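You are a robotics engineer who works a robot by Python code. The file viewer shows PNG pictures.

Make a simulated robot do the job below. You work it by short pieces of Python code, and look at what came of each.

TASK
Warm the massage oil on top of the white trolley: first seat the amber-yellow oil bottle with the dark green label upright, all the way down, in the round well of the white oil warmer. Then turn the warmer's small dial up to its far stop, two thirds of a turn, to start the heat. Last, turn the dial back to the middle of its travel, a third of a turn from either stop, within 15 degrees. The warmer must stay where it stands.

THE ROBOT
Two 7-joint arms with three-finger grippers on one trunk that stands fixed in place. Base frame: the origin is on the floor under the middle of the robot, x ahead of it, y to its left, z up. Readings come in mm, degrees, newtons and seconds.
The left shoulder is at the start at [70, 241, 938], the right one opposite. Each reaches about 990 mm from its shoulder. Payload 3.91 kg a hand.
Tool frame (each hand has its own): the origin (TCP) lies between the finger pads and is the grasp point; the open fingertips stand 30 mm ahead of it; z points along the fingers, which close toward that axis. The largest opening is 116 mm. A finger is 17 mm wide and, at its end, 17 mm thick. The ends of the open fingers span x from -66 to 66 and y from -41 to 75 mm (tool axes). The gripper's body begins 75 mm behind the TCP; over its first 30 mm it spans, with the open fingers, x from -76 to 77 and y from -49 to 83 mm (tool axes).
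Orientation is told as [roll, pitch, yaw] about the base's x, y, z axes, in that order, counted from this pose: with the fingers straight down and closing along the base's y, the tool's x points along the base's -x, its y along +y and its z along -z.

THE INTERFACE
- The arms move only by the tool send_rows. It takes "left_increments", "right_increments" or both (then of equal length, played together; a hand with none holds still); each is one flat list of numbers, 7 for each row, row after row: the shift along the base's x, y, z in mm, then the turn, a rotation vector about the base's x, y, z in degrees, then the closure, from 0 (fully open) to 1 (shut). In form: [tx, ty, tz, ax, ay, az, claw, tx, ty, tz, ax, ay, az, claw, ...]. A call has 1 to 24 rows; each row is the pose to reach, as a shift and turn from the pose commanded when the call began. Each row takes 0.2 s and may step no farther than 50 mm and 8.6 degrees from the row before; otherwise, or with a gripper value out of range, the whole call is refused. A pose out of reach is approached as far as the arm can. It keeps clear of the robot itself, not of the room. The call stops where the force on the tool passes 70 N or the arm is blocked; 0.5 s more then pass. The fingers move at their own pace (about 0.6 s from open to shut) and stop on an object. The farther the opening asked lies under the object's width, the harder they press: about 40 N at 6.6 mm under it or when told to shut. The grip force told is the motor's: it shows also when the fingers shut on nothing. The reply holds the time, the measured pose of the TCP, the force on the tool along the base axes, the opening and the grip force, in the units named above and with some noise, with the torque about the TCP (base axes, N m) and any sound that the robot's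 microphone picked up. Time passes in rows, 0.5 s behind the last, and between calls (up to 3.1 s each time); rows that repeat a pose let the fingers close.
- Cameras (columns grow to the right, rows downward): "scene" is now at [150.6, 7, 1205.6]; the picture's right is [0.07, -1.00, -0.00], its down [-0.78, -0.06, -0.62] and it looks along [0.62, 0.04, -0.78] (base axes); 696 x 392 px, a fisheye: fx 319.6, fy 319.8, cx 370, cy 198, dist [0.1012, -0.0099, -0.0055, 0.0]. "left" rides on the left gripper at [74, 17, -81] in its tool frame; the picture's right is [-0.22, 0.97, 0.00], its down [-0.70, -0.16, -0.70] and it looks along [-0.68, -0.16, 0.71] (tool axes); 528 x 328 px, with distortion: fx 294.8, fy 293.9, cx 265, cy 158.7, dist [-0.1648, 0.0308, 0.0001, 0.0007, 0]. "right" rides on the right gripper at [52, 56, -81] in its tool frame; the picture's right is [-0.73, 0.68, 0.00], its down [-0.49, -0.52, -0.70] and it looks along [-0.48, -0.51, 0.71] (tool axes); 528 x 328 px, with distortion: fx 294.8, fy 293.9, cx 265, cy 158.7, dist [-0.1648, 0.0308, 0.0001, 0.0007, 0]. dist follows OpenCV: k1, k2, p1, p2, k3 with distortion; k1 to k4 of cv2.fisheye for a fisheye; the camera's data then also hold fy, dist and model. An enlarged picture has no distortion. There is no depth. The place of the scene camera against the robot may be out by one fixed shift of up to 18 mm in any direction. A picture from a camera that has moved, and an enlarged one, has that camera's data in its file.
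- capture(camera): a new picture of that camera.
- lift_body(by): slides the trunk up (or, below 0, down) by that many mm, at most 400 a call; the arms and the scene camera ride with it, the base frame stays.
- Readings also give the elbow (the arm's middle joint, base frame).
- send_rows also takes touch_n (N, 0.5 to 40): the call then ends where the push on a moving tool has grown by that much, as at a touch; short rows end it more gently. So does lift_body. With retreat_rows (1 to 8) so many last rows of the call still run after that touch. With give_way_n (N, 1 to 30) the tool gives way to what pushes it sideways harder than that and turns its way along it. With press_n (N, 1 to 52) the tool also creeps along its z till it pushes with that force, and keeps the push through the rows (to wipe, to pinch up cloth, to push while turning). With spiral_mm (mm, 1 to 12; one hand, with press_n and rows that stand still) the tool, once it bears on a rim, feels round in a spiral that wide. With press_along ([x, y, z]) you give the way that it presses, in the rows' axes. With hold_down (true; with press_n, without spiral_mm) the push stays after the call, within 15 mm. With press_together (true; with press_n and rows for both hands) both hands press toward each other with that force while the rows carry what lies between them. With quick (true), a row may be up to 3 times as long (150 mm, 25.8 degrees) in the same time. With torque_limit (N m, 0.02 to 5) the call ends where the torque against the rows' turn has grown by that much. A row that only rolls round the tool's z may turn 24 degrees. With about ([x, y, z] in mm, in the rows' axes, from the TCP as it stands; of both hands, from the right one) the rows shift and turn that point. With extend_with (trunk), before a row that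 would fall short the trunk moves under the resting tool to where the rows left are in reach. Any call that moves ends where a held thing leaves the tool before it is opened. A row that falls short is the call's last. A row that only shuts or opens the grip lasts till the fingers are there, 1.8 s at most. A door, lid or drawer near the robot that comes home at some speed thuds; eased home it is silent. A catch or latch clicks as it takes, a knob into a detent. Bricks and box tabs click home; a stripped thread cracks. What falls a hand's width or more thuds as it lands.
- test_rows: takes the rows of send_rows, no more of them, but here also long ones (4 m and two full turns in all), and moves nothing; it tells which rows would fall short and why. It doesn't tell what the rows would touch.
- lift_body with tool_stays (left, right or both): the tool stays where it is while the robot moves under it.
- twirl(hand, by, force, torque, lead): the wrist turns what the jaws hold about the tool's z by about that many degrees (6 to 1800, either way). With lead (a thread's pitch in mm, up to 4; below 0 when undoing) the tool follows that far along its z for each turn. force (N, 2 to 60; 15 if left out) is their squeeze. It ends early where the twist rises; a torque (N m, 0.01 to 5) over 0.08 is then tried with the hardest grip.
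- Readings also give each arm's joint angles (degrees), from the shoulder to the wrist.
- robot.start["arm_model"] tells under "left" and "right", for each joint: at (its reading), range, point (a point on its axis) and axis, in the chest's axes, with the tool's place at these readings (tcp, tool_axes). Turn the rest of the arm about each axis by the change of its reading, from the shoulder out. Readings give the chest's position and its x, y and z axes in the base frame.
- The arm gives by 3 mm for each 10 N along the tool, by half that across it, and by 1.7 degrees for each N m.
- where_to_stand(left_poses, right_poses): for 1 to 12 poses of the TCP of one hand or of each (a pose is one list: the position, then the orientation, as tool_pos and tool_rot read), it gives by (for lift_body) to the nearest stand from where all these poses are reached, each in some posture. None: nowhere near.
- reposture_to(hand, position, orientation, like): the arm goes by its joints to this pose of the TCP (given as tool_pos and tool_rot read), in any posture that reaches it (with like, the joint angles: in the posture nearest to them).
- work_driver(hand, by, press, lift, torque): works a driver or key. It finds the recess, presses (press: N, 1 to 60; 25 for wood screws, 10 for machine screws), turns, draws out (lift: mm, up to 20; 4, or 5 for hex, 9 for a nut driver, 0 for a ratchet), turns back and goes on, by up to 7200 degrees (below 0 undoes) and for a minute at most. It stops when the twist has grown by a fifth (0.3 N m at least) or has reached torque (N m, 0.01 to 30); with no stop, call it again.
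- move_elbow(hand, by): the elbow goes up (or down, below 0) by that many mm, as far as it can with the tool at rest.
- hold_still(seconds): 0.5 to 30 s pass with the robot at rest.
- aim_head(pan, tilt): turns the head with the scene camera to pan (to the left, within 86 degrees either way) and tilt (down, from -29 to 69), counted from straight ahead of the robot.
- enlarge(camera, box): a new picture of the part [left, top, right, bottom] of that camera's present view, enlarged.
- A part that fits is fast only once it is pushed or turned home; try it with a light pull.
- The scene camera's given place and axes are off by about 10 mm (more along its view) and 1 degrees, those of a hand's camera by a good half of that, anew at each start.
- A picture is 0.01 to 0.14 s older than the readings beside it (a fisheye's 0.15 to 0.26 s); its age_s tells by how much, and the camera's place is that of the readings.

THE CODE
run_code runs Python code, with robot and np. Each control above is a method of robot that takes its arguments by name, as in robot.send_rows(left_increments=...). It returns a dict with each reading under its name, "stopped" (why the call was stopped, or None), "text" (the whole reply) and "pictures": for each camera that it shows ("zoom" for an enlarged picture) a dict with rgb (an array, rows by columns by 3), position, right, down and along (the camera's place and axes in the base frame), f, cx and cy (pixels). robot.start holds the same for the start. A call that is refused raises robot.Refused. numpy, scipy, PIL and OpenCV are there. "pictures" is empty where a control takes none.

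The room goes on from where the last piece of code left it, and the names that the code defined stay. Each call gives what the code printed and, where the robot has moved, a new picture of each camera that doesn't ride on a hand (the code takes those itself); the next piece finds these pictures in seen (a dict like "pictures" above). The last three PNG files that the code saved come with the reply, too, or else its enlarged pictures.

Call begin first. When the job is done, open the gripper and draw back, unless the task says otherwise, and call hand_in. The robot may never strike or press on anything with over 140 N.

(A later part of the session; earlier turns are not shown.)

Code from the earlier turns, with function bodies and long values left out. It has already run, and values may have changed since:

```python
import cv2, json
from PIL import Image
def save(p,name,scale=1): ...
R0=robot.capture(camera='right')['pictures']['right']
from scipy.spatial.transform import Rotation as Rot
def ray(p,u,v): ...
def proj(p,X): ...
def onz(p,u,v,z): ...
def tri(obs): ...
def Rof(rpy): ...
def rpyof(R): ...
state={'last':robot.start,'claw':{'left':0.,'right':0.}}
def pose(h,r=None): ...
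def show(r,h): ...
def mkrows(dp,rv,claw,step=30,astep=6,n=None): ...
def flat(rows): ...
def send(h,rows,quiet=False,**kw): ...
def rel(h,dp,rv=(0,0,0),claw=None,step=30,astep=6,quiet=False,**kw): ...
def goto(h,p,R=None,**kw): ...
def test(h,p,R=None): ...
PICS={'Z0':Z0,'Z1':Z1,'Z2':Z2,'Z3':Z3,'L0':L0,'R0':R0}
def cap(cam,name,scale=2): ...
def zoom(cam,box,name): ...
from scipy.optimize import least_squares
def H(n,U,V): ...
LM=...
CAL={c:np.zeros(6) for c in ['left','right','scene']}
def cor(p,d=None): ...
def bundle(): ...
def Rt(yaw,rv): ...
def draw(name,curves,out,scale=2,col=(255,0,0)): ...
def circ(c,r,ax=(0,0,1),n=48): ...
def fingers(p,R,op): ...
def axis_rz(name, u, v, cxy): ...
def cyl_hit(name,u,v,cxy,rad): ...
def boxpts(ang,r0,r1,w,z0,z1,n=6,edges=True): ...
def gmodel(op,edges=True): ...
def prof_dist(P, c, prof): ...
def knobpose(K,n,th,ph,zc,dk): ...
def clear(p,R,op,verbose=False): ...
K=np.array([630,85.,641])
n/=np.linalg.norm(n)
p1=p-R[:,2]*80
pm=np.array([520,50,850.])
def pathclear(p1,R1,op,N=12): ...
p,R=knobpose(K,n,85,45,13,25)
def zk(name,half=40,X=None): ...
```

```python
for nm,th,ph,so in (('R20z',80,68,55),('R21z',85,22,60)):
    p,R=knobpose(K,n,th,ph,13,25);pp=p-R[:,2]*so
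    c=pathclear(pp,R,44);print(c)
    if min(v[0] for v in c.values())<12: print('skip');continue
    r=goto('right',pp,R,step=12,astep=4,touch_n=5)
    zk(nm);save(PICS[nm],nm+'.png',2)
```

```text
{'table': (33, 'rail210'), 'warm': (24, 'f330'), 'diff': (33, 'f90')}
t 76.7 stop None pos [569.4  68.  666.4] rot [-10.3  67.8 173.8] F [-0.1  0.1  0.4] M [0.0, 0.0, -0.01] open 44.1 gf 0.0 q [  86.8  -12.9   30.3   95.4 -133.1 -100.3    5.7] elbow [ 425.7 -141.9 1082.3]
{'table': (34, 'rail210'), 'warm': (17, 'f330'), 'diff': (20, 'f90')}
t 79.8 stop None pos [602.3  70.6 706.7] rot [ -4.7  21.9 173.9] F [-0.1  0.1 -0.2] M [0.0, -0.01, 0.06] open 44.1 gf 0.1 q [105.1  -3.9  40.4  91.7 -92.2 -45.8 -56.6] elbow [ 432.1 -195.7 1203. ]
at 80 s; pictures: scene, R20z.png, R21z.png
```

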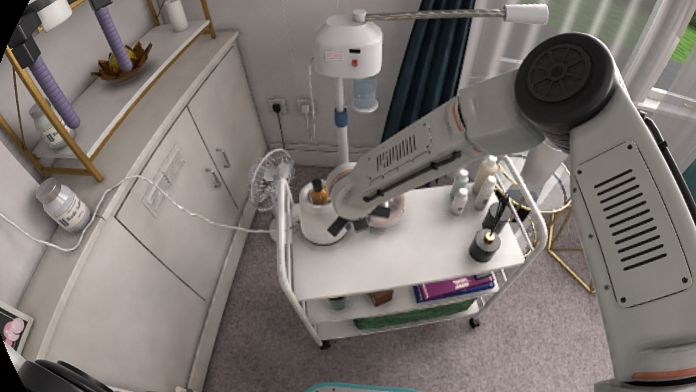

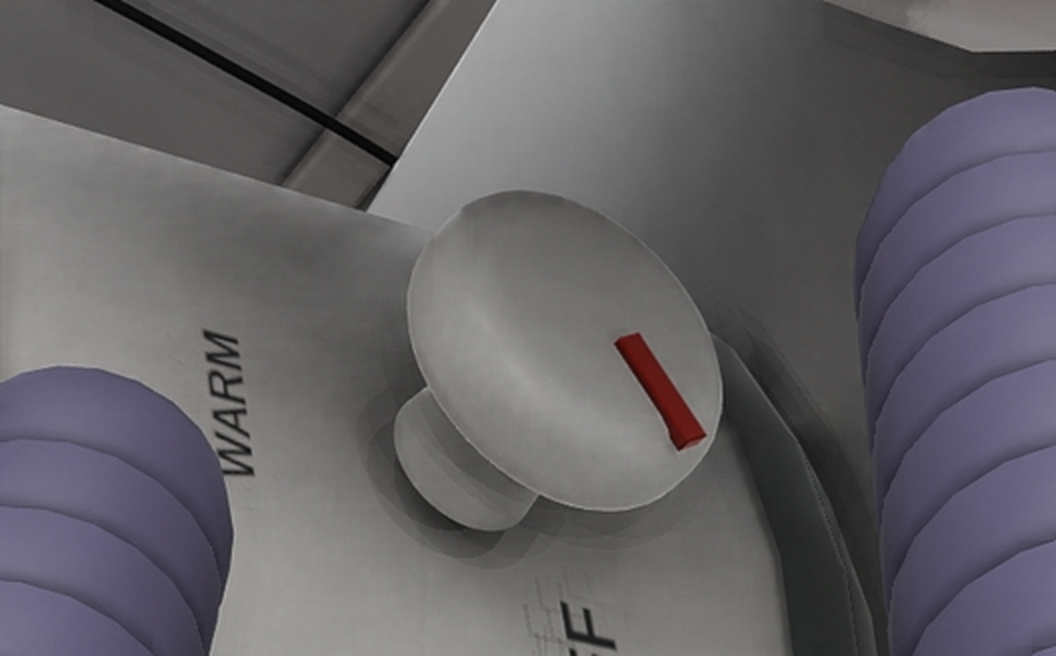

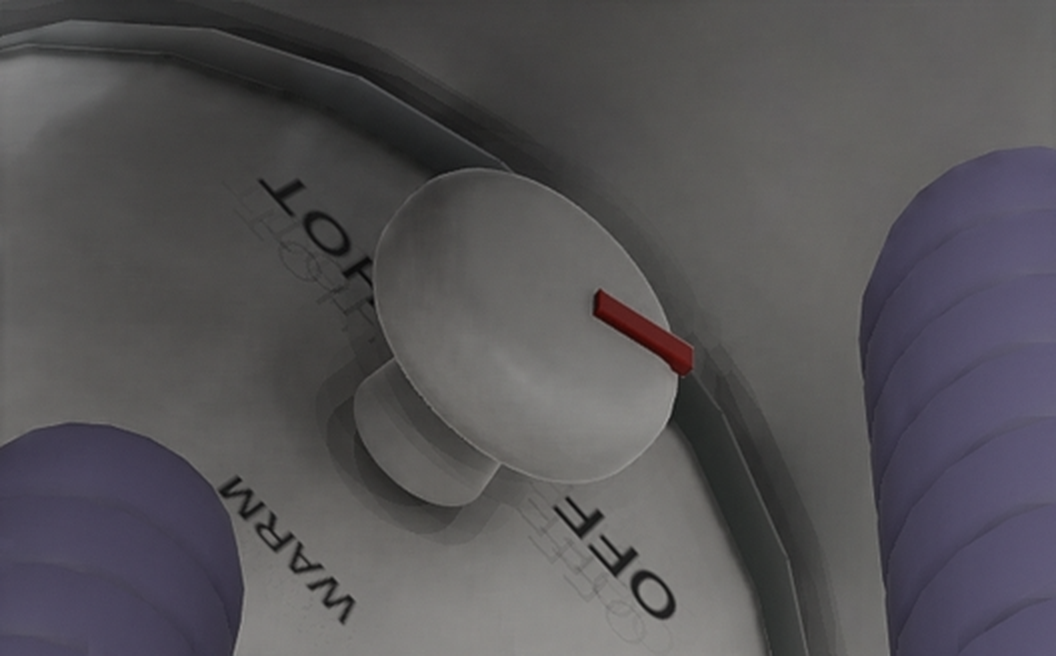

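```python
np.set_printoptions(precision=2,suppress=True)
SIL={'R19z':[(485,185),(540,198),(590,232),(635,280),(662,330),(660,425),(630,455),(585,465),(530,452),(470,410),(425,358),(402,300),(400,255),(420,218),(450,194)],
'R20z':[(520,190),(580,203),(640,238),(690,295),(718,360),(720,410),(690,468),(650,502),(605,510),(545,497),(480,455),(430,392),(408,315),(415,265),(445,222),(480,199)],
'R21z':[(475,168),(530,178),(590,215),(640,270),(668,325),(672,415),(640,458),(600,480),(560,481),(500,463),(440,415),(398,358),(374,285),(382,235),(410,193),(440,175)]}
SIL={k:[H(k,*a)[1:] for a in v] for k,v in SIL.items()}
SIL['R8z']=[(277,89),(297,97),(308,122),(300,149),(270,167),(248,156),(239,130),(250,101)]
SIL['Z2']=[(338,290),(360,305),(366,335),(358,372),(345,384),(322,370),(316,335),(322,302)]
STEM={'R19z':[(382,405),(395,448),(430,482),(470,497)],'R20z':[(395,435),(410,480),(445,515),(490,530)],'R21z':[(355,410),(370,455),(410,492),(450,506)]}
FING=[('R21z',90,[(1030,147),(975,157),(920,190),(880,245),(862,310),(866,420),(878,540),(888,650)]),
('R21z',330,[(0,447),(40,429),(85,423),(150,440),(205,480),(235,535),(243,590),(236,650)]),
('R19',210,[(552,300),(525,320),(520,400),(516,550),(584,325),(592,450),(602,580)]),
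('R19',330,[(378,180),(350,195),(310,280),(250,440),(200,585),(415,210),(385,360),(350,500),(330,610)]),
('R19',90,[(615,108),(585,128),(577,160),(592,300),(612,500),(655,128),(700,260),(750,430)])]
TP={'R19':(np.array([562.4,72.9,704.9]),Rof([-4.7,45.2,173.8])),'R21z':pose('right')}
def fing_res(d):
    out=[]
    for nm,a,pts in FING:
        q=cor(nm,d);p,R=TP[nm]
        c=np.array([np.cos(np.radians(a)),np.sin(np.radians(a)),0])*(44.1/2+8.5)
        L=p+np.array([c+[0,0,z] for z in np.linspace(21.5,-70,184)])@R.T
        for U,V in pts:
            o,dd=ray(q,*H(nm,U,V)[1:]);w=L-o
            out.append(np.linalg.norm(w-np.outer(w@dd,dd),axis=1).min()-8.5)
    return np.array(out)
print(fing_res(CAL['right']))
c0=CAL['right'].copy()
s=least_squares(lambda d:np.concatenate([fing_res(d)/0.3,(d[:3]-c0[:3])/2,(d[3:]-c0[3:])/0.15]),c0,diff_step=1e-3)
print(c0,s.x,fing_res(s.x))
CALF=s.x
def nvec(az,el): return np.array([np.cos(np.radians(az))*np.cos(np.radians(el)),np.sin(np.radians(az))*np.cos(np.radians(el)),np.sin(np.radians(el))])
def raydist(o,d,C):
    w=C-o;return np.linalg.norm(w-np.outer(w@d,d),axis=1).min()
def knobfit(calr,names,fixel=True):
    rays={k:[ray(cor(k,calr if k[0]=='R' else None),u,v) for u,v in SIL[k]] for k in names}
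    srays={k:[ray(cor(k,calr),*H(k,*a)[1:]) for a in STEM[k]] for k in STEM}
    def res(x):
        nn=nvec(x[3],x[4]);out=[]
        for i,k in enumerate(names):
            sh=x[9+3*i:12+3*i]
            C=circ(x[:3]+sh,x[5]-x[6],nn,n=240)
            out+=[(raydist(o,d,C)-x[6])/0.2 for o,d in rays[k]]
            if k in srays:
                C=circ(x[:3]+sh-nn*x[7],x[8],nn,n=720)
                for o,d in srays[k]:
                    t=((x[:3]+sh-nn*x[7]-o)@nn)/(d@nn);out.append((np.linalg.norm(o+t*d-(x[:3]+sh-nn*x[7]))-x[8])/0.7)
            out+=list(sh/(0.5 if k in srays else 1.0))
        out.append(x[4]/(0.01 if fixel else 10))
        return np.array(out)
    s=least_squares(res,[*K,-96,0,12.5,5,16,6]+[0]*(3*len(names)),diff_step=None,x_scale=1.0)
    print('K',s.x[:3],'az,el',s.x[3:5],'a,h',s.x[5:7],'stem',s.x[7:9],'shifts',s.x[9:].reshape(-1,3).tolist().__repr__()[:0],np.abs(s.x[9:]).max(),'rms',np.sqrt(np.mean(s.fun**2)))
    return s.x
for cal in (c0,CALF):
    knobfit(cal,['R19z','R20z','R21z']);knobfit(cal,['R19z','R20z','R21z'],False);xk=knobfit(cal,list(SIL))
```

```text
[-1.11 -1.44 -1.61 -1.59 -1.2  -0.85 -0.86 -0.82 -1.38 -1.56 -1.56 -1.39
 -0.75 -0.16  0.47  0.87  0.45  0.56  0.8   1.   -0.83 -1.44 -1.3   1.53
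  2.25  2.89  2.68  2.77 -1.96 -2.34 -2.96 -2.63  2.61  1.67  0.49  0.33
  0.24  1.37  0.68  0.52]
[ 3.73 -1.07 -7.18 -0.49 -0.3  -0.1 ] [ 4.59 -2.38 -1.86 -0.38 -0.51 -0.77] [-1.32 -1.4  -1.35 -1.22 -0.89 -0.67 -0.78 -0.82 -2.26 -1.91 -1.39 -0.59
  0.38  1.03  1.53  1.94  1.98  0.98  0.13 -0.07 -0.2  -1.   -0.55  1.31
  1.02  1.09  0.52  0.37 -0.76 -0.89 -1.2  -0.7   2.58  1.98  0.82  0.2
 -0.23  0.73  0.05  0.18]
K [632.04  85.66 637.42] az,el [-92.99   0.  ] a,h [13.37  6.36] stem [15.4   6.01] shifts  0.6643630899366197 rms 0.7422333904194769
K [632.06  85.62 637.4 ] az,el [-95.58   5.9 ] a,h [13.41  4.95] stem [15.8   6.35] shifts  0.6465043284525873 rms 0.5830174224861862
K [630.72  84.34 639.71] az,el [-91.89   0.  ] a,h [13.19  6.11] stem [15.12  5.92] shifts  1.0966204327174658 rms 1.3468503131452891
K [632.09  85.59 637.58] az,el [-92.6   0. ] a,h [12.98  6.18] stem [14.97  5.82] shifts  0.6636723676642516 rms 0.7364954288842107
K [632.11  85.55 637.56] az,el [-95.28   5.95] a,h [13.02  4.78] stem [15.37  6.15] shifts  0.6481041754116528 rms 0.5812898435199082
K [631.58  85.08 638.36] az,el [-91.46   0.  ] a,h [12.96  6.08] stem [14.85  5.8 ] shifts  1.0742409400658752 rms 1.2351120916771658
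at 80 s; pictures: none, as the robot has not moved
```

```python
pR,RR=pose('right',robot.start)
camT=RR.T@(R0['position']-pR);MT=RR.T@np.stack([R0['right'],R0['down'],R0['along']],1)
print(camT,np.round(MT,4).tolist())
ang=np.radians(47.07)
def toolpic(nm):
    q=dict(PICS[nm]);q['position']=camT;q['right'],q['down'],q['along']=MT.T;return q
FING+=[('R8',90,[(722,25),(730,60),(790,150),(860,255),(940,385),(830,10),(920,85),(1020,180)]),
('R8',330,[(220,152),(190,165),(140,230),(70,325),(10,405),(248,168),(254,200),(200,300),(140,410),(80,530)]),
('R8',210,[(583,383),(562,395),(558,450),(563,600),(608,397),(620,480),(633,620)])]
OP={'R19':44.1,'R21z':44.1,'R8':116.1}
def fing_res(d,e):
    out=[]
    for nm,a,pts in FING:
        q=cor(toolpic(nm),d)
        c=np.array([np.cos(np.radians(a)),np.sin(np.radians(a)),0])*(OP[nm]/2+8.5+e[0])
        for U,V in pts:
            o,dd=ray(q,*H(nm,U,V)[1:]);w=c-o;ez=np.array([0,0,1.])
            wp=w-(w@dd)*dd;ep=ez-(ez@dd)*dd;z=min(21.5+e[2],-(wp@ep)/(ep@ep))
            out.append(np.linalg.norm(wp+z*ep)-(8.5+e[1]+e[3]*(21.5-z)/80))
    return np.array(out)
print(fing_res(c0,np.zeros(4)))
s=least_squares(lambda x:np.concatenate([fing_res(x[:6],x[6:])/0.2,(x[:3]-c0[:3])/5,(x[3:6]-c0[3:])/0.3,x[6:]/np.array([1,1,.5,1])]),np.concatenate([c0,np.zeros(4)]))
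print(c0,s.x,fing_res(s.x[:6],s.x[6:]))
```

```text
[ 52.2   56.14 -81.4 ] [[-0.7322, -0.4871, -0.4761], [0.6812, -0.5215, -0.5138], [0.002, -0.7005, 0.7136]]
[ 0.74  0.79  0.73  0.48  0.21  0.24  0.2   0.22  0.87  0.61  0.31 -0.3
 -0.71 -1.1  -1.19 -0.92 -0.55 -0.38  0.04  0.15 -0.58 -0.96 -0.75 -0.03
  0.52  1.2   0.91  0.94 -1.47 -0.95 -1.5  -1.14  1.01  0.3   0.01 -0.11
 -0.27  0.58  0.48  0.39 -0.64 -0.68 -0.61 -1.03 -1.45  1.3   1.31  1.15
  0.29  1.08  0.89  0.98  1.68 -1.4  -2.27 -1.61 -1.73 -1.92 -0.79 -0.22
  0.34  0.08 -0.93 -0.42 -0.54]
[ 3.73 -1.07 -7.18 -0.49 -0.3  -0.1 ] [ 4.1  -0.95 -4.77 -0.33 -0.25 -0.01  0.13 -0.14 -0.02 -0.15] [ 0.21  0.24  0.24  0.11  0.03  0.2   0.2   0.25  0.07  0.09  0.12  0.04
  0.12  0.04  0.06  0.31 -0.07 -0.54 -0.24  0.   -0.09 -0.52 -0.32 -0.22
 -0.53  0.08 -0.14 -0.06 -0.28  0.32 -0.19  0.19  0.46 -0.11 -0.05 -0.
 -0.03  0.34  0.34  0.23 -0.38  0.22  0.46  0.16 -0.16  0.24  0.21  0.03
  0.12 -0.3  -0.5  -0.39  0.32 -0.16 -0.5   0.07  0.01 -0.13  0.07  0.05
  0.16  0.05 -0.27 -0.07 -0.19]
at 80 s; pictures: none, as the robot has not moved
```

```python
CAL['right']=s.x[:6].copy()
LM['redout']+=[H('R19z',677,383),H('R20z',692,442),H('R21z',691,361)]
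LM['redin']+=[H('R19z',599,307),H('R20z',628,339),H('R21z',599,302)]
LM['warmtxt']+=[H('R19z',264,450),H('R20z',229,402),H('R21z',288,550)]
LM['offtxt']+=[H('R21z',615,558)]
def bundle2():
    names=list(LM);cams=['left','scene']
    X0=[tri([(cor(n),u,v) for n,u,v in LM[k]])[0] for k in names]
    used=set(o[0] for k in LM for o in LM[k])
    def res(x,verbose=False):
        C={c:x[6*i:6*i+6] for i,c in enumerate(cams)};C['right']=CAL['right']
        Q={n:cor(n,C[PICS[n]['cam']]) for n in used}
        out=[]
        for j,k in enumerate(names):
            X=x[12+3*j:15+3*j];es=[]
            for n,u,v in LM[k]:
                dist=np.linalg.norm(X-Q[n]['position'])
                e=(proj(Q[n],X)[0]-[u,v])*295/Q[n]['f'];sg=np.hypot(0.6,0.7*295/dist)
                out+=list(e/sg);es.append((n,round(float(np.linalg.norm(e))*dist/295,1)))
            if verbose and k in('diff','amber','redout','redin','well','disp','warmtxt','offtxt'): print(k,X,[(a,float(round(b,1))) for a,b in es])
        for c,(a,b) in zip(cams,[(5,.6),(15,1.)]): out+=list(C[c][:3]/a)+list(C[c][3:]/b)
        return np.array(out)
    s=least_squares(res,np.concatenate([CAL[c] for c in cams]+X0),loss='soft_l1')
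    for i,c in enumerate(cams): CAL[c]=s.x[6*i:6*i+6]
    res(s.x,True);print({c:np.round(CAL[c],2).tolist() for c in cams})
    return {k:s.x[12+3*j:15+3*j] for j,k in enumerate(names)}
PT=bundle2()
knobfit(CAL['right'],['R19z','R20z','R21z']);knobfit(CAL['right'],['R19z','R20z','R21z'],False);xk=knobfit(CAL['right'],list(SIL));knobfit(CAL['right'],list(SIL),False)
```

```text
diff [694.92  11.35 796.  ] [('L0', 0.6), ('L1', 0.8), ('R2', 0.7), ('R3', 1.4), ('R4', 0.2), ('R5', 0.1), ('R6', 0.3), ('Z0', 0.5), ('R7', 1.1), ('R8', 1.0)]
amber [ 649.24 -123.19  739.8 ] [('R2', 1.1), ('R3', 0.5), ('R4', 0.2), ('R5', 0.5), ('R6', 0.7), ('Z3', 0.6), ('R7', 1.1), ('R9', 1.1)]
redout [619.77  80.38 633.  ] [('R2z', 0.8), ('R3z', 0.3), ('R4z', 0.7), ('Z2', 0.6), ('R8z', 1.2), ('R19z', 1.4), ('R20z', 1.0), ('R21z', 0.3)]
redin [627.42  79.9  637.56] [('R2z', 0.7), ('R3z', 0.7), ('R4z', 0.7), ('Z2', 0.5), ('R8z', 1.2), ('R19z', 1.5), ('R20z', 1.1), ('R21z', 0.6)]
well [637.34 167.59 733.7 ] [('L0', 1.0), ('L1', 1.6), ('R5', 1.0), ('Z1', 2.5), ('R7', 1.8)]
disp [632.25 105.94 680.14] [('R2z', 0.3), ('R3z', 0.2), ('R4z', 0.5), ('Z2', 0.6), ('R7', 0.2), ('R8z', 0.7), ('R9', 0.8)]
warmtxt [632.43 103.07 656.66] [('R2z', 1.1), ('R3z', 0.5), ('R4z', 0.8), ('Z2', 0.8), ('R8z', 1.6), ('R9', 1.7), ('R19z', 1.2), ('R20z', 1.3), ('R21z', 0.3)]
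offtxt [613.92 101.59 626.6 ] [('R2z', 1.2), ('R3z', 0.5), ('R4z', 1.7), ('Z2', 0.6), ('R8z', 0.9), ('R9', 1.3), ('R21z', 0.4)]
{'left': [-4.81, 2.85, 15.41, 0.23, -0.07, 0.31], 'scene': [6.06, 13.6, 25.91, -1.08, -0.13, -0.83]}
K [631.39  85.24 637.18] az,el [-93.04   0.  ] a,h [13.19  6.31] stem [15.2  5.9] shifts  0.7146394928245565 rms 0.746793187464498
K [631.4   85.2  637.16] az,el [-95.59   5.85] a,h [13.23  4.95] stem [15.59  6.23] shifts  0.7015611518016006 rms 0.5970290113780038
K [630.29  84.32 638.92] az,el [-91.87   0.  ] a,h [13.07  6.1 ] stem [14.98  5.85] shifts  1.3889915246264195 rms 1.3228512670317703
K [630.93  84.92 637.88] az,el [-96.68   9.69] a,h [13.15  3.95] stem [15.59  6.64] shifts  1.7201333949418736 rms 0.7925908827987126
at 80 s; pictures: none, as the robot has not moved
```

```python
Dc=PT['diff'][:2];Wc=np.array([638.5,167.6])
print('diffuser',[axis_rz(*o,Dc) for o in [H('R8',412,165),H('R8',419,220),H('R8',420,260),H('R8',405,305),H('R4',508,205),H('R6',597,285),H('R6',803,290),H('R5',472,185),H('R19',540,38),H('R19',470,29),H('R19',420,10),H('R19',620,24),H('R18',610,63),H('R18',550,52),H('R18',510,28),('Z2',387,150),('Z2',395,225),('Z2',420,315),('Z2',395,75)]])
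K=np.array([631.2,85.1,637.4]);n=nvec(-95.3,5);KA,KH=13.2,5.2
PW=[(70,589),(70,600),(67,635),(64.8,656),(62,680),(55,726),(50,737),(42,740),(24,740.1),(24,745),(13,760),(13,782),(0,782.1)]
def grip3(th,ph,zc,psi=0):
    _,R=knobpose(K,n,th,ph,zc,26.4);R=R@Rot.from_euler('z',psi,degrees=True).as_matrix()
    C=(circ([0,0,0],KA-KH,n,n=180))@R   # knob core circle in tool axes
    def res(x):
        out=[]
        for a in (90,210,330):
            c=np.array([np.cos(np.radians(a)),np.sin(np.radians(a))])*x[2]
            Q=C+[x[0],x[1],zc]
            d=np.sqrt(((Q[:,:2]-c)**2).sum(1)+np.maximum(Q[:,2]-21.5,0)**2).min()
            out.append(d-8.5-KH)
        return out
    x=least_squares(res,[0,0,21.]).x
    return K-R@np.array([x[0],x[1],zc]),R,2*(x[2]-8.5)
print('two-finger')
for th in (90,97,104,110):
    for ph in (20,35,50,65,75):
        p,R=knobpose(K,n,th,ph,19,26.4);print(th,ph,clear(p,R,33),clear(p,R,41))
print('three-finger')
for th in (35,50,65):
    for ph in (25,40,55,70,80):
        p,R,op=grip3(th,ph,18);print(th,ph,round(op,1),clear(p,R,op),clear(p,R,op+7))
```

```text
diffuser [(58.3, 589.8), (66.1, 630.5), (68.8, 657.7), (62.8, 686.0), (68.4, 641.8), (66.2, 636.7), (61.2, 692.2), (67.5, 635.5), (61.5, 596.2), (66.4, 639.4), (65.4, 663.2), (42.3, 530.5), (62.0, 594.5), (67.6, 664.8), (62.7, 701.6), (67.0, 656.5), (65.7, 625.8), (59.2, 585.5), (63.9, 684.5)]
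two-finger
90 20 {'table': (29, 'f210'), 'warm': (0, 'rail330'), 'diff': (-1, 'f90')} {'table': (28, 'f210'), 'warm': (0, 'rail330'), 'diff': (-2, 'f90')}
90 35 {'table': (24, 'f210'), 'warm': (1, 'rail330'), 'diff': (-1, 'f90')} {'table': (22, 'f210'), 'warm': (1, 'rail330'), 'diff': (-3, 'f90')}
90 50 {'table': (21, 'f210'), 'warm': (3, 'rail330'), 'diff': (-2, 'f90')} {'table': (18, 'f210'), 'warm': (3, 'rail330'), 'diff': (-3, 'f90')}
90 65 {'table': (15, 'rail210'), 'warm': (8, 'f330'), 'diff': (-2, 'f90')} {'table': (15, 'rail210'), 'warm': (6, 'f210'), 'diff': (-4, 'f90')}
90 75 {'table': (-5, 'rail210'), 'warm': (8, 'f330'), 'diff': (-2, 'f90')} {'table': (-5, 'rail210'), 'warm': (6, 'f210'), 'diff': (-4, 'f90')}
97 20 {'table': (29, 'f210'), 'warm': (-10, 'body'), 'diff': (0, 'f90')} {'table': (28, 'f210'), 'warm': (-10, 'body'), 'diff': (-1, 'f90')}
97 35 {'table': (25, 'f210'), 'warm': (-8, 'rail330'), 'diff': (1, 'f90')} {'table': (22, 'f210'), 'warm': (-8, 'rail330'), 'diff': (0, 'f90')}
97 50 {'table': (21, 'f210'), 'warm': (-5, 'rail330'), 'diff': (1, 'f90')} {'table': (18, 'f210'), 'warm': (-5, 'rail330'), 'diff': (0, 'f90')}
97 65 {'table': (13, 'rail210'), 'warm': (4, 'rail330'), 'diff': (2, 'f90')} {'table': (13, 'rail210'), 'warm': (4, 'rail330'), 'diff': (1, 'f90')}
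97 75 {'table': (-7, 'rail210'), 'warm': (7, 'f330'), 'diff': (2, 'f90')} {'table': (-7, 'rail210'), 'warm': (5, 'f330'), 'diff': (1, 'f90')}
104 20 {'table': (29, 'f210'), 'warm': (-21, 'body'), 'diff': (2, 'f90')} {'table': (28, 'f210'), 'warm': (-21, 'body'), 'diff': (1, 'f90')}
104 35 {'table': (25, 'f210'), 'warm': (-15, 'rail330'), 'diff': (3, 'f90')} {'table': (22, 'f210'), 'warm': (-15, 'rail330'), 'diff': (2, 'f90')}
104 50 {'table': (21, 'f210'), 'warm': (-14, 'rail330'), 'diff': (5, 'f90')} {'table': (18, 'f210'), 'warm': (-14, 'rail330'), 'diff': (4, 'f90')}
104 65 {'table': (10, 'rail210'), 'warm': (-6, 'rail330'), 'diff': (6, 'f90')} {'table': (10, 'rail210'), 'warm': (-6, 'rail330'), 'diff': (5, 'f90')}
104 75 {'table': (-9, 'rail210'), 'warm': (4, 'f330'), 'diff': (6, 'f90')} {'table': (-9, 'rail210'), 'warm': (2, 'f330'), 'diff': (5, 'f90')}
110 20 {'table': (29, 'f210'), 'warm': (-28, 'body'), 'diff': (3, 'f90')} {'table': (27, 'f210'), 'warm': (-28, 'body'), 'diff': (2, 'f90')}
110 35 {'table': (25, 'f210'), 'warm': (-22, 'rail330'), 'diff': (5, 'f90')} {'table': (22, 'f210'), 'warm': (-22, 'rail330'), 'diff': (5, 'f90')}
110 50 {'table': (21, 'f210'), 'warm': (-20, 'rail330'), 'diff': (7, 'f90')} {'table': (18, 'f210'), 'warm': (-20, 'rail330'), 'diff': (7, 'f90')}
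110 65 {'table': (7, 'rail210'), 'warm': (-15, 'rail330'), 'diff': (9, 'f90')} {'table': (7, 'rail210'), 'warm': (-15, 'rail330'), 'diff': (9, 'f90')}
110 75 {'table': (-11, 'rail210'), 'warm': (-1, 'rail330'), 'diff': (10, 'f90')} {'table': (-11, 'rail210'), 'warm': (-1, 'f330'), 'diff': (10, 'f90')}
three-finger
35 25 24.8 {'table': (23, 'f90'), 'warm': (0, 'f330'), 'diff': (-30, 'cam')} {'table': (20, 'f90'), 'warm': (-1, 'f330'), 'diff': (-30, 'cam')}
35 40 24.8 {'table': (25, 'f90'), 'warm': (-1, 'f330'), 'diff': (-20, 'cam')} {'table': (23, 'f90'), 'warm': (-2, 'f330'), 'diff': (-20, 'cam')}
35 55 24.8 {'table': (18, 'box'), 'warm': (-1, 'f330'), 'diff': (-11, 'cam')} {'table': (18, 'box'), 'warm': (-2, 'f330'), 'diff': (-11, 'cam')}
35 70 24.8 {'table': (1, 'box'), 'warm': (-1, 'f330'), 'diff': (-2, 'cam')} {'table': (1, 'box'), 'warm': (-2, 'f330'), 'diff': (-3, 'f90')}
35 80 24.8 {'table': (-11, 'rail210'), 'warm': (-1, 'f330'), 'diff': (0, 'f90')} {'table': (-11, 'rail210'), 'warm': (-2, 'f330'), 'diff': (-3, 'f90')}
50 25 23.1 {'table': (27, 'f90'), 'warm': (-2, 'f210'), 'diff': (-16, 'cam')} {'table': (25, 'f90'), 'warm': (-3, 'f330'), 'diff': (-16, 'cam')}
50 40 23.1 {'table': (29, 'f90'), 'warm': (-3, 'f330'), 'diff': (-2, 'cam')} {'table': (27, 'f90'), 'warm': (-4, 'f330'), 'diff': (-2, 'cam')}
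50 55 23.1 {'table': (26, 'f210'), 'warm': (-3, 'f330'), 'diff': (5, 'f90')} {'table': (25, 'f210'), 'warm': (-4, 'f330'), 'diff': (2, 'f90')}
50 70 23.1 {'table': (7, 'box'), 'warm': (-3, 'f330'), 'diff': (3, 'f90')} {'table': (7, 'box'), 'warm': (-4, 'f330'), 'diff': (0, 'f90')}
50 80 23.1 {'table': (-10, 'rail210'), 'warm': (-3, 'f330'), 'diff': (3, 'f90')} {'table': (-10, 'rail210'), 'warm': (-4, 'f330'), 'diff': (-1, 'f90')}
65 25 20.7 {'table': (31, 'f90'), 'warm': (-3, 'f210'), 'diff': (1, 'cam')} {'table': (30, 'f90'), 'warm': (-4, 'f210'), 'diff': (1, 'cam')}
65 40 20.7 {'table': (29, 'f210'), 'warm': (-3, 'f330'), 'diff': (8, 'f90')} {'table': (27, 'f210'), 'warm': (-5, 'f330'), 'diff': (5, 'f90')}
65 55 20.7 {'table': (26, 'f210'), 'warm': (-4, 'f210'), 'diff': (6, 'f90')} {'table': (23, 'f210'), 'warm': (-5, 'f330'), 'diff': (3, 'f90')}
65 70 20.7 {'table': (9, 'rail210'), 'warm': (-4, 'f330'), 'diff': (5, 'f90')} {'table': (9, 'rail210'), 'warm': (-6, 'f210'), 'diff': (2, 'f90')}
65 80 20.7 {'table': (-11, 'rail210'), 'warm': (-4, 'f330'), 'diff': (5, 'f90')} {'table': (-11, 'rail210'), 'warm': (-6, 'f210'), 'diff': (2, 'f90')}
at 80 s; pictures: none, as the robot has not moved
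```

```python
PD=[(58,589),(66,628),(68.3,642),(68.8,657),(68,668),(63.5,688),(60,700),(52,710),(35,722),(16,733),(12,797),(0,797.1)]
def gmodel(op,edges=True):
    parts={}
    rf=op/2+8.5
    for a in (90,210,330):
        parts['rail%d'%a]=boxpts(a,35,81,24,-104,-80,edges=edges)
        parts['car%d'%a]=boxpts(a,rf-11,rf+14,22,-82,-57,n=4,edges=edges)
    parts['cam']=boxpts(47,70,108,30,-112,-72,edges=edges)
    parts['box']=boxpts(150,42,74,36,-124,-78,edges=edges)
    parts['body']=np.vstack([circ([0,0,z],r_,n=40) for z,r_ in((-75,38),(-88,40),(-100,41),(-112,41),(-125,41),(-137,41),(-150,41))])
    parts['wrist']=np.vstack([circ([0,0,z],r_,n=30) for z,r_ in((-175,50),(-200,58),(-225,62),(-260,60))])
    return parts
from scipy.optimize import brentq
def grip2(th,ph,zc,psi,K_=None):
    K_=K if K_ is None else K_
    _,R=knobpose(K_,n,th,ph,zc,26.4);R=R@Rot.from_euler('z',psi,degrees=True).as_matrix()
    C=(circ([0,0,0],KA-KH,n,n=180))@R+[0,0,zc]
    def f(rf):
        ds=[np.sqrt(((C[:,:2]-[sg*rf*np.sqrt(3)/2,0])**2).sum(1)+np.maximum(C[:,2]-21.5,0)**2).min() for sg in (1,-1)]
        return np.mean(ds)-8.5-KH
    rf=brentq(f,15,40)
    return K_-R@np.array([0,-rf/2,zc]),R,2*(rf-8.5)
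def fmt(c): return ' '.join('%s %d %s;'%(k,v[0],v[1]) for k,v in c.items())
for psi in (12,22):
  for th in (86,94):
    for zc in (21,25):
        print('psi',psi,'th',th,'zc',zc)
        for ph in (15,30,50,68):
            p,R,op=grip2(th,ph,zc,psi);print('   ',ph,round(op,1),fmt(clear(p,R,op)),'|',fmt(clear(p,R,op+7)))
```

```text
psi 12 th 86 zc 21
    15 32.5 table 33 f210; warm 5 f210; diff 4 f330; | table 32 f210; warm 4 f210; diff 3 f330;
    30 32.5 table 28 f210; warm 5 f210; diff 5 f330; | table 27 f210; warm 3 f210; diff 4 f330;
    50 32.5 table 22 f210; warm 4 f210; diff 4 f90; | table 20 f210; warm 2 f210; diff 3 f90;
    68 32.5 table 13 box; warm 3 f210; diff 1 f90; | table 13 box; warm 1 f210; diff 0 f90;
psi 12 th 86 zc 25
    15 31.8 table 37 f210; warm 6 f210; diff 5 f330; | table 36 f210; warm 4 f210; diff 4 f330;
    30 31.8 table 32 f210; warm 6 f210; diff 7 f330; | table 30 f210; warm 4 f210; diff 6 f330;
    50 31.8 table 25 f210; warm 5 f210; diff 6 f90; | table 23 f210; warm 3 f210; diff 5 f90;
    68 31.8 table 15 box; warm 4 f210; diff 5 f90; | table 15 box; warm 2 f210; diff 4 f90;
psi 12 th 94 zc 21
    15 32.5 table 32 f210; warm -7 body; diff 4 f330; | table 31 f210; warm -7 body; diff 3 f330;
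    30 32.5 table 27 f210; warm 2 body; diff 5 f330; | table 26 f210; warm 2 body; diff 5 f330;
    50 32.5 table 22 f210; warm 4 f210; diff 7 f90; | table 20 f210; warm 2 f210; diff 6 f90;
    68 32.5 table 13 box; warm 3 f210; diff 5 f90; | table 13 box; warm 1 f210; diff 5 f90;
psi 12 th 94 zc 25
    15 31.8 table 36 f210; warm -6 body; diff 5 f330; | table 35 f210; warm -6 body; diff 4 f330;
    30 31.8 table 31 f210; warm 4 body; diff 7 f330; | table 29 f210; warm 3 f210; diff 6 f330;
    50 31.8 table 25 f210; warm 4 f210; diff 9 f90; | table 22 f210; warm 2 f210; diff 9 f90;
    68 31.8 table 15 box; warm 4 f210; diff 9 f90; | table 15 box; warm 1 f210; diff 8 f90;
psi 22 th 86 zc 21
    15 31.0 table 33 f210; warm 2 f210; diff 2 f330; | table 33 f210; warm 0 f210; diff 1 f330;
    30 31.0 table 29 f210; warm 1 f210; diff 4 f330; | table 28 f210; warm -1 f210; diff 2 f330;
    50 31.0 table 24 f210; warm 1 f210; diff 6 f330; | table 22 f210; warm -2 f210; diff 5 f330;
    68 31.0 table 11 box; warm 0 f210; diff 5 f90; | table 11 box; warm -3 f210; diff 5 f90;
psi 22 th 86 zc 25
    15 30.4 table 37 f210; warm 2 f210; diff 3 f330; | table 37 f210; warm 0 f210; diff 1 f330;
    30 30.4 table 32 f210; warm 2 f210; diff 5 f330; | table 31 f210; warm 0 f210; diff 3 f330;
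    50 30.4 table 26 f210; warm 2 f210; diff 9 f330; | table 25 f210; warm -1 f210; diff 8 f330;
    68 30.4 table 12 box; warm 1 f210; diff 9 f90; | table 12 box; warm -2 f210; diff 8 f90;
psi 22 th 94 zc 21
    15 31.0 table 32 f210; warm -7 body; diff 2 f330; | table 31 f210; warm -7 body; diff 1 f330;
    30 31.0 table 28 f210; warm 1 f210; diff 4 f330; | table 26 f210; warm -1 f210; diff 2 f330;
    50 31.0 table 23 f210; warm 1 f210; diff 7 f330; | table 21 f210; warm -2 f210; diff 6 f330;
    68 31.0 table 10 box; warm 0 f210; diff 9 f90; | table 10 box; warm -3 f210; diff 9 f90;
psi 22 th 94 zc 25
    15 30.4 table 36 f210; warm -6 body; diff 4 f330; | table 35 f210; warm -6 body; diff 2 f330;
    30 30.4 table 31 f210; warm 2 f210; diff 6 f330; | table 30 f210; warm -1 f210; diff 4 f330;
    50 30.4 table 26 f210; warm 1 f210; diff 10 f330; | table 24 f210; warm -2 f210; diff 8 f330;
    68 30.4 table 11 box; warm 0 f210; diff 12 f90; | table 11 box; warm -2 f210; diff 12 f90;
at 80 s; pictures: none, as the robot has not moved
```

```python
TH,PSI,ZC=90,10,23.5
for ph in (24,30,40,50,60,68):
    p,R,op=grip2(TH,ph,ZC,PSI);print(ph,round(op,1),fmt(clear(p,R,op)),'|',fmt(clear(p,R,op+7)),'|',fmt(clear(p-R[:,2]*25,R,op+7)))
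def avgpose(N=4):
    ps=[];Rs=[]
    for i in range(N):
        r=robot.hold_still(seconds=0.5);state['last']=r
        a,b=pose('right');ps.append(a);Rs.append(b)
    print(np.array(ps).T)
    return np.mean(ps,0),Rot.from_matrix(np.array(Rs)).mean().as_matrix()
def clawof(op): return 1-op/116.
cmd={}
cmd['p'],cmd['R']=avgpose(5)
def path(poses,claws,quiet=False,**kw):
    rows=[list(p-cmd['p'])+list(Rot.from_matrix(R@cmd['R'].T).as_rotvec(degrees=True))+[c] for (p,R),c in zip(poses,claws)]
    r=send('right',rows,quiet=quiet,**kw)
    if r['stopped']: cmd['p'],cmd['R']=pose('right')
    else: cmd['p'],cmd['R']=np.array(poses[-1][0]),poses[-1][1]
    return r
def line(p1,R1,claw=None,step=10,astep=4,**kw):
    if claw is None: claw=state['claw']['right']
    rv=Rot.from_matrix(R1@cmd['R'].T).as_rotvec(degrees=True)
    N=max(1,int(np.ceil(max(np.linalg.norm(p1-cmd['p'])/step,np.linalg.norm(rv)/astep))))
    return path([(cmd['p']+(p1-cmd['p'])*(i+1)/N,Rot.from_rotvec(rv*(i+1)/N,degrees=True).as_matrix()@cmd['R']) for i in range(N)],[claw]*N,**kw)
p,R,op=grip2(TH,66,ZC,PSI)
print(pathclear(p-R[:,2]*45,R,41))
r=line(p-R[:,2]*45,R,clawof(41),touch_n=5)
r=line(p-R[:,2]*22,R,step=5,touch_n=3)
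print(cmd['p'],rpyof(cmd['R']))
cap('right','R22');zk('R22z');
draw('R22z',[circ(K,KA,n),circ(K+n*KH,KA-KH,n),circ(K-15.5*n,6.2,n)],'R22z.png',2)
```

```text
24 32.5 table 32 f210; warm 5 body; diff 6 f330; | table 31 f210; warm 5 f210; diff 5 f330; | table 53 f210; warm 8 f210; diff 14 f330;
30 32.5 table 30 f210; warm 6 f210; diff 6 f90; | table 28 f210; warm 4 f210; diff 6 f330; | table 50 f210; warm 9 f210; diff 17 f330;
40 32.5 table 27 f210; warm 6 f210; diff 6 f90; | table 25 f210; warm 4 f210; diff 5 f90; | table 44 f210; warm 9 f210; diff 20 f90;
50 32.5 table 24 f210; warm 5 f210; diff 6 f90; | table 22 f210; warm 3 f210; diff 5 f90; | table 38 f210; warm 9 f210; diff 23 f90;
60 32.5 table 21 f210; warm 5 f210; diff 5 f90; | table 19 f210; warm 3 f210; diff 4 f90; | table 31 f210; warm 9 f210; diff 24 f90;
68 32.5 table 15 box; warm 4 f210; diff 5 f90; | table 15 box; warm 2 f210; diff 4 f90; | table 25 box; warm 8 f210; diff 25 f90;
[[602.2 602.2 602.2 602.2 602.2]
 [ 70.4  70.4  70.5  70.5  70.5]
 [706.5 706.5 706.5 706.5 706.5]]
{'table': (35, 'f210'), 'warm': (14, 'f330'), 'diff': (19, 'f90')}
t 85.5 stop None pos [565.1  79.1 665.2] rot [-10.2  65.8 161.6] F [ 0.  -0.5  0. ] M [-0.04, 0.01, -0.02] open 40.8 gf 0.1 q [  82.8  -14.1   37.    89.3 -119.6 -106.9    5.2] elbow [ 417.6 -129.5 1063.6]
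t 87.0 stop None pos [585.9  77.5 655.7] rot [-10.2  65.8 161.6] F [ 0.6 -0.2 -0.2] M [0.04, 0.02, -0.04] open 40.8 gf 0.0 q [  79.8  -11.4   38.9   85.4 -124.7 -104.3    0.4] elbow [ 418.2 -147.  1047.9]
[587.95  78.38 654.94] [-10.1   65.7  161.42]
at 87 s; pictures: scene, R22.png, R22z.png
```

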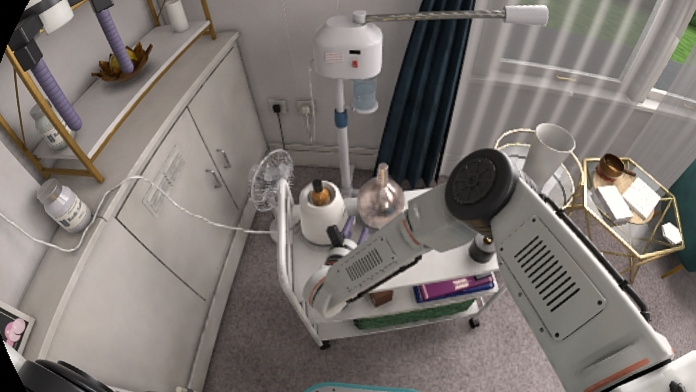

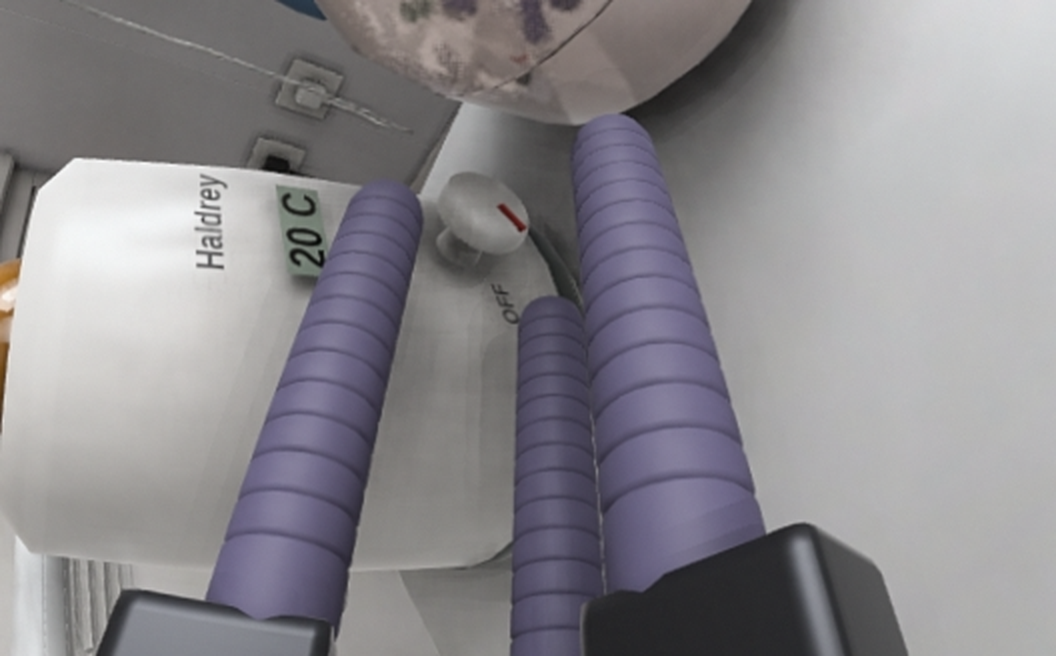

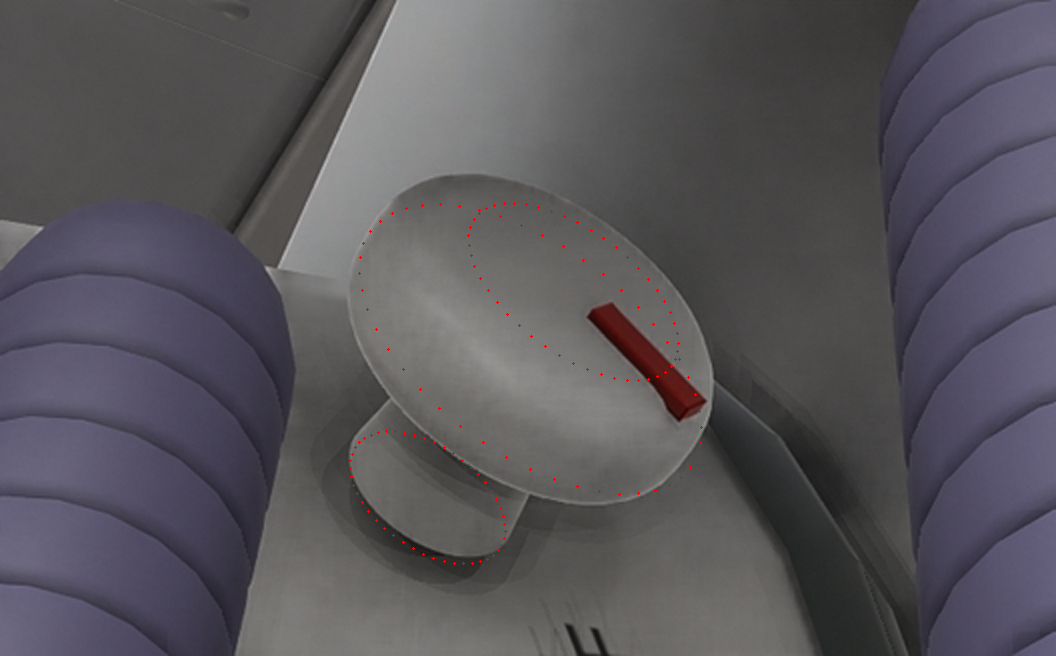

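```python
upv=np.array([0,0,1.])-n*n[2];upv/=np.linalg.norm(upv);rightv=np.cross(upv,n)
print('right on the face',rightv)
def dial(name):
    q=cor(name);im=np.asarray(q['rgb']).astype(float)
    m=((im[...,0]>1.7*im[...,1])&(im[...,0]>1.7*im[...,2])&(im[...,0]>45)).astype(np.uint8)
    k,lab,st,ce=cv2.connectedComponentsWithStats(m)
    if k<2: print('no mark');return None
    kp=proj(q,K)[0];i=1+np.argmax(st[1:,4]/(1+np.linalg.norm(ce[1:]-kp,axis=1)/100))
    vs,us=np.nonzero(lab==i);F=K+n*(KH+0.3);P=[]
    for u,v in zip(us,vs):
        o,d=ray(q,u,v);X=o+d*((F-o)@n)/(d@n)-F;P.append([X@rightv,X@upv])
    P=np.array(P);c=P.mean(0);w,V=np.linalg.eigh(np.cov(P.T));a=V[:,1]*np.sign(V[:,1]@c)
    print(name,'mark: line angle %.1f, centroid angle %.1f, r %.1f, len %.1f, px %d'%(np.degrees(np.arctan2(a[0],a[1])),np.degrees(np.arctan2(c[0],c[1])),np.linalg.norm(c),np.sqrt(12*w[1]),len(P)))
    return np.degrees(np.arctan2(a[0],a[1]))
for nm in ('R2z','R3z','R4z','R8z','R19z','R20z','R21z','R22z'): dial(nm)
def look(nm):
    zk(nm,44);a=dial(nm)
    draw(nm,[circ(K,KA,n),circ(K-15.5*n,6.2,n,n=24)],nm+'.png',2);return a
def errt(p,R):
    a,b=pose('right');return R.T@(a-p),R.T@Rot.from_matrix(b@R.T).as_rotvec(degrees=True)
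p,R,op=grip2(TH,66,ZC,PSI)
pre=p+R[:,1]*1.0
r=line(pre,R,step=3,touch_n=2.5)
print('err tool',errt(pre,R))
look('R23z');cap('right','R23')
```

```text
right on the face [ 1.   -0.09  0.  ]
R2z mark: line angle -123.5, centroid angle -113.1, r 8.3, len 8.9, px 31
R3z mark: line angle -119.8, centroid angle -115.4, r 7.9, len 9.4, px 53
R4z mark: line angle -119.1, centroid angle -110.5, r 8.2, len 9.2, px 53
R8z mark: line angle -118.8, centroid angle -101.3, r 8.3, len 9.3, px 179
R19z mark: line angle -118.7, centroid angle -121.7, r 6.6, len 9.5, px 572
R20z mark: line angle -118.3, centroid angle -121.2, r 7.9, len 9.5, px 824
R21z mark: line angle -118.3, centroid angle -107.4, r 7.1, len 9.4, px 644
R22z mark: line angle -116.8, centroid angle -120.9, r 6.9, len 9.7, px 917
t 88.9 stop None pos [607.2  73.4 645.2] rot [-10.2  65.8 161.6] F [-0.7  0.6  0.9] M [0.0, 0.02, -0.05] open 40.8 gf 0.0 q [  79.4  -11.9   37.2   81.7 -126.5  -99.6   -1.5] elbow [ 415.6 -147.5 1040.7]
err tool (array([-0.72,  1.48, -0.01]), array([ 0.27,  0.09, -0.09]))
R23z mark: line angle -118.4, centroid angle -108.2, r 6.2, len 9.5, px 1028
at 89 s; pictures: scene, R23z.png, R23.png
```

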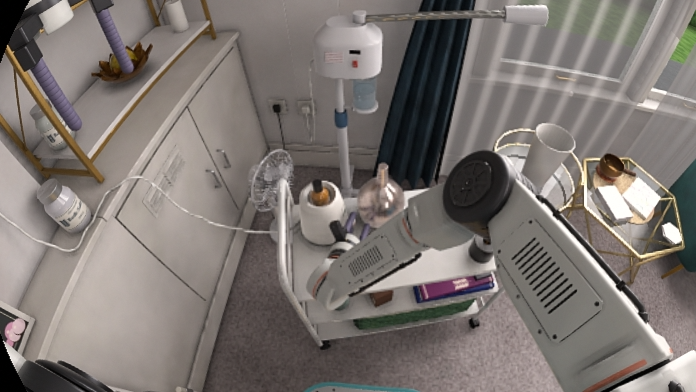

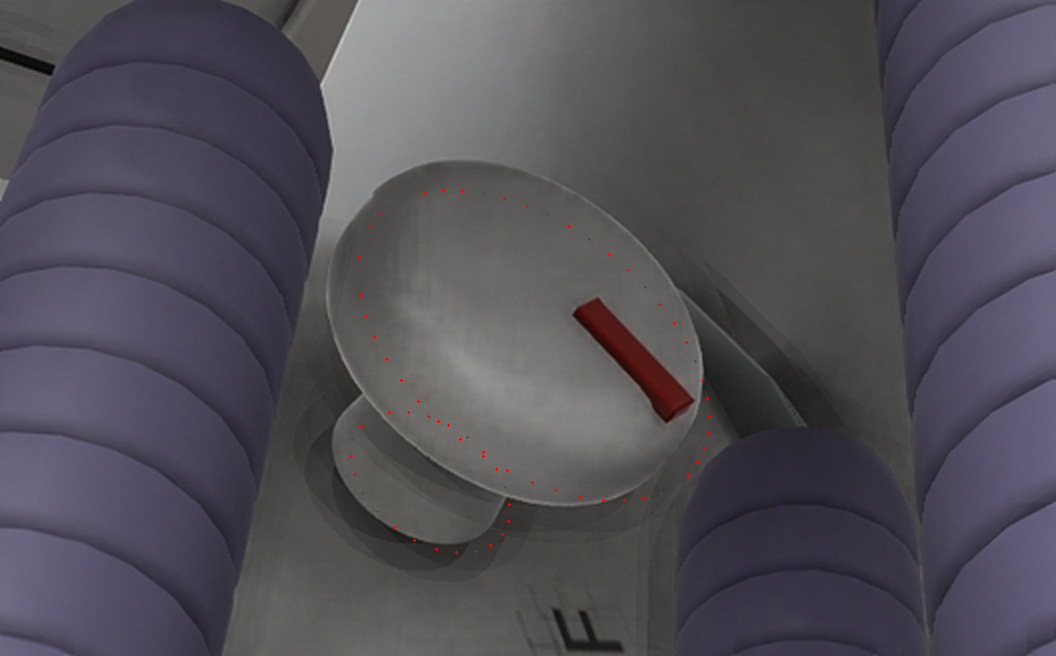

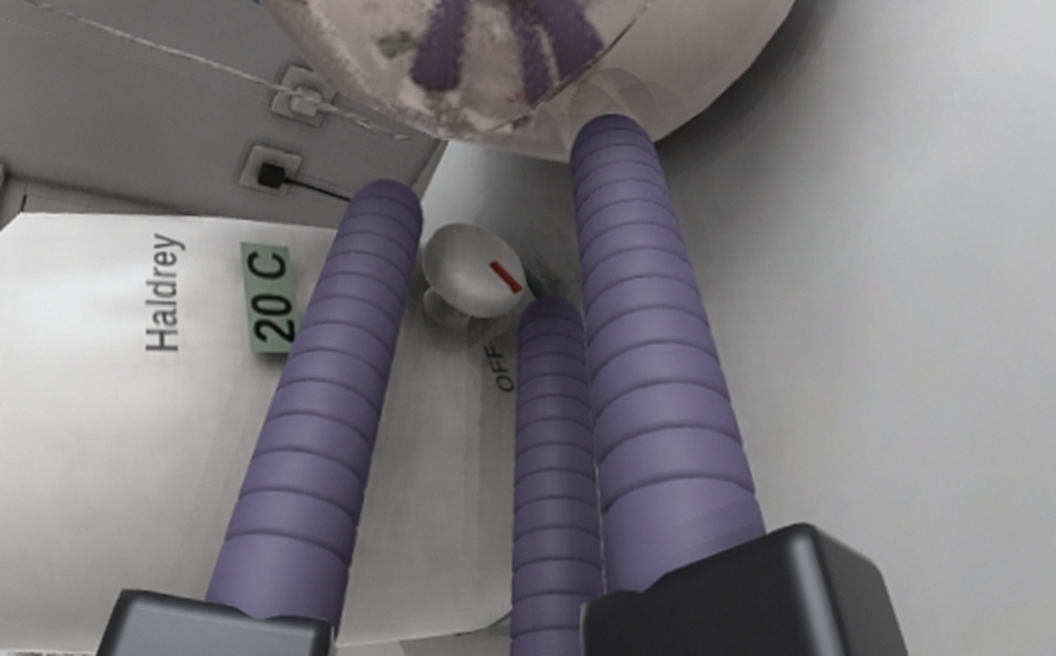

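```python
from scipy.ndimage import gaussian_filter, map_coordinates
from scipy.spatial import ConvexHull
from scipy.optimize import minimize
def silh(q,Kc,nn,N=72):
    # silhouette of the rounded disc, via support function in the image
    C=circ(Kc,KA-KH,nn,n=120);uv=proj(q,C);rp=KH*q['f']/((C-q['position'])@q['along'])
    off=np.linalg.norm(C-q['position'],axis=1)/((C-q['position'])@q['along'])
    t=np.linspace(0,2*np.pi,N,endpoint=False);D=np.stack([np.cos(t),np.sin(t)],1)
    S=uv@D.T+rp[:,None];i=S.argmax(0)
    return uv[i]+rp[i,None]*D,D
def knobT(nm,Kt0,nt):
    q=cor(toolpic(nm));g=gaussian_filter(np.asarray(q['rgb']).astype(float).mean(2),0.8)
    gy,gx=np.gradient(np.log(g+10))
    best=[]
    for dz in np.arange(-4,4.1,1.):
        o=q['position'];Kc=o+(Kt0-o)*(1+dz/np.linalg.norm(Kt0-o))
        P,D=silh(q,Kc,nt)
        dd=np.arange(-30,30.1,1.);DU,DV=np.meshgrid(dd,dd)
        U=P[:,0][None]+DU.reshape(-1,1);V=P[:,1][None]+DV.reshape(-1,1)
        G=np.abs(map_coordinates(gx,[V,U],order=1)*D[:,0]+map_coordinates(gy,[V,U],order=1)*D[:,1])
        sc=np.sqrt(np.minimum(G,0.08)).mean(1);j=sc.argmax()
        best.append((sc[j],dz,DU.ravel()[j],DV.ravel()[j],Kc))
    b=max(best,key=lambda x:x[0]);uv=proj(q,b[4])[0]+[b[2],b[3]];o,d=ray(q,*uv)
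    X=o+d*np.linalg.norm(b[4]-o);Xp=o+d*((Kt0-o)@d)
    P,D=silh(q,X,nt)
    im=cv2.resize(np.asarray(q['rgb']).astype(np.uint8),None,fx=2,fy=2,interpolation=cv2.INTER_CUBIC)
    for a in (P+.5)*2-.5: cv2.circle(im,(int(round(a[0])),int(round(a[1]))),1,(0,255,0),-1)
    Image.fromarray(im).save(nm+'.png')
    return X,Xp,b[0],b[1]
print('want',R.T@(K-p))
for nm,pc in (('R22z',p-R[:,2]*22),('R23z',pre)):
    X,Xp,sc,dz=knobT(nm,R.T@(K-pc),R.T@n)
    print(nm,'pred',R.T@(K-pc),'meas',X,Xp,round(sc,3),dz,'world by cmd',pc+R@X,pc+R@Xp)
```

```text
want [ -0.   -12.36  23.5 ]
R22z pred [  0.   -12.36  45.5 ] meas [  0.41 -13.03  46.5 ] [  0.73 -12.55  45.68] 0.243 1.0 world by cmd [632.37  85.58 637.41] [631.68  85.17 638.01]
R23z pred [  0.   -13.36  23.5 ] meas [  0.25 -14.4   24.2 ] [  0.61 -13.86  23.44] 0.255 1.0 world by cmd [632.1   86.   637.41] [631.47  85.52 638.02]
at 89 s; pictures: R22z.png, R23z.png
```

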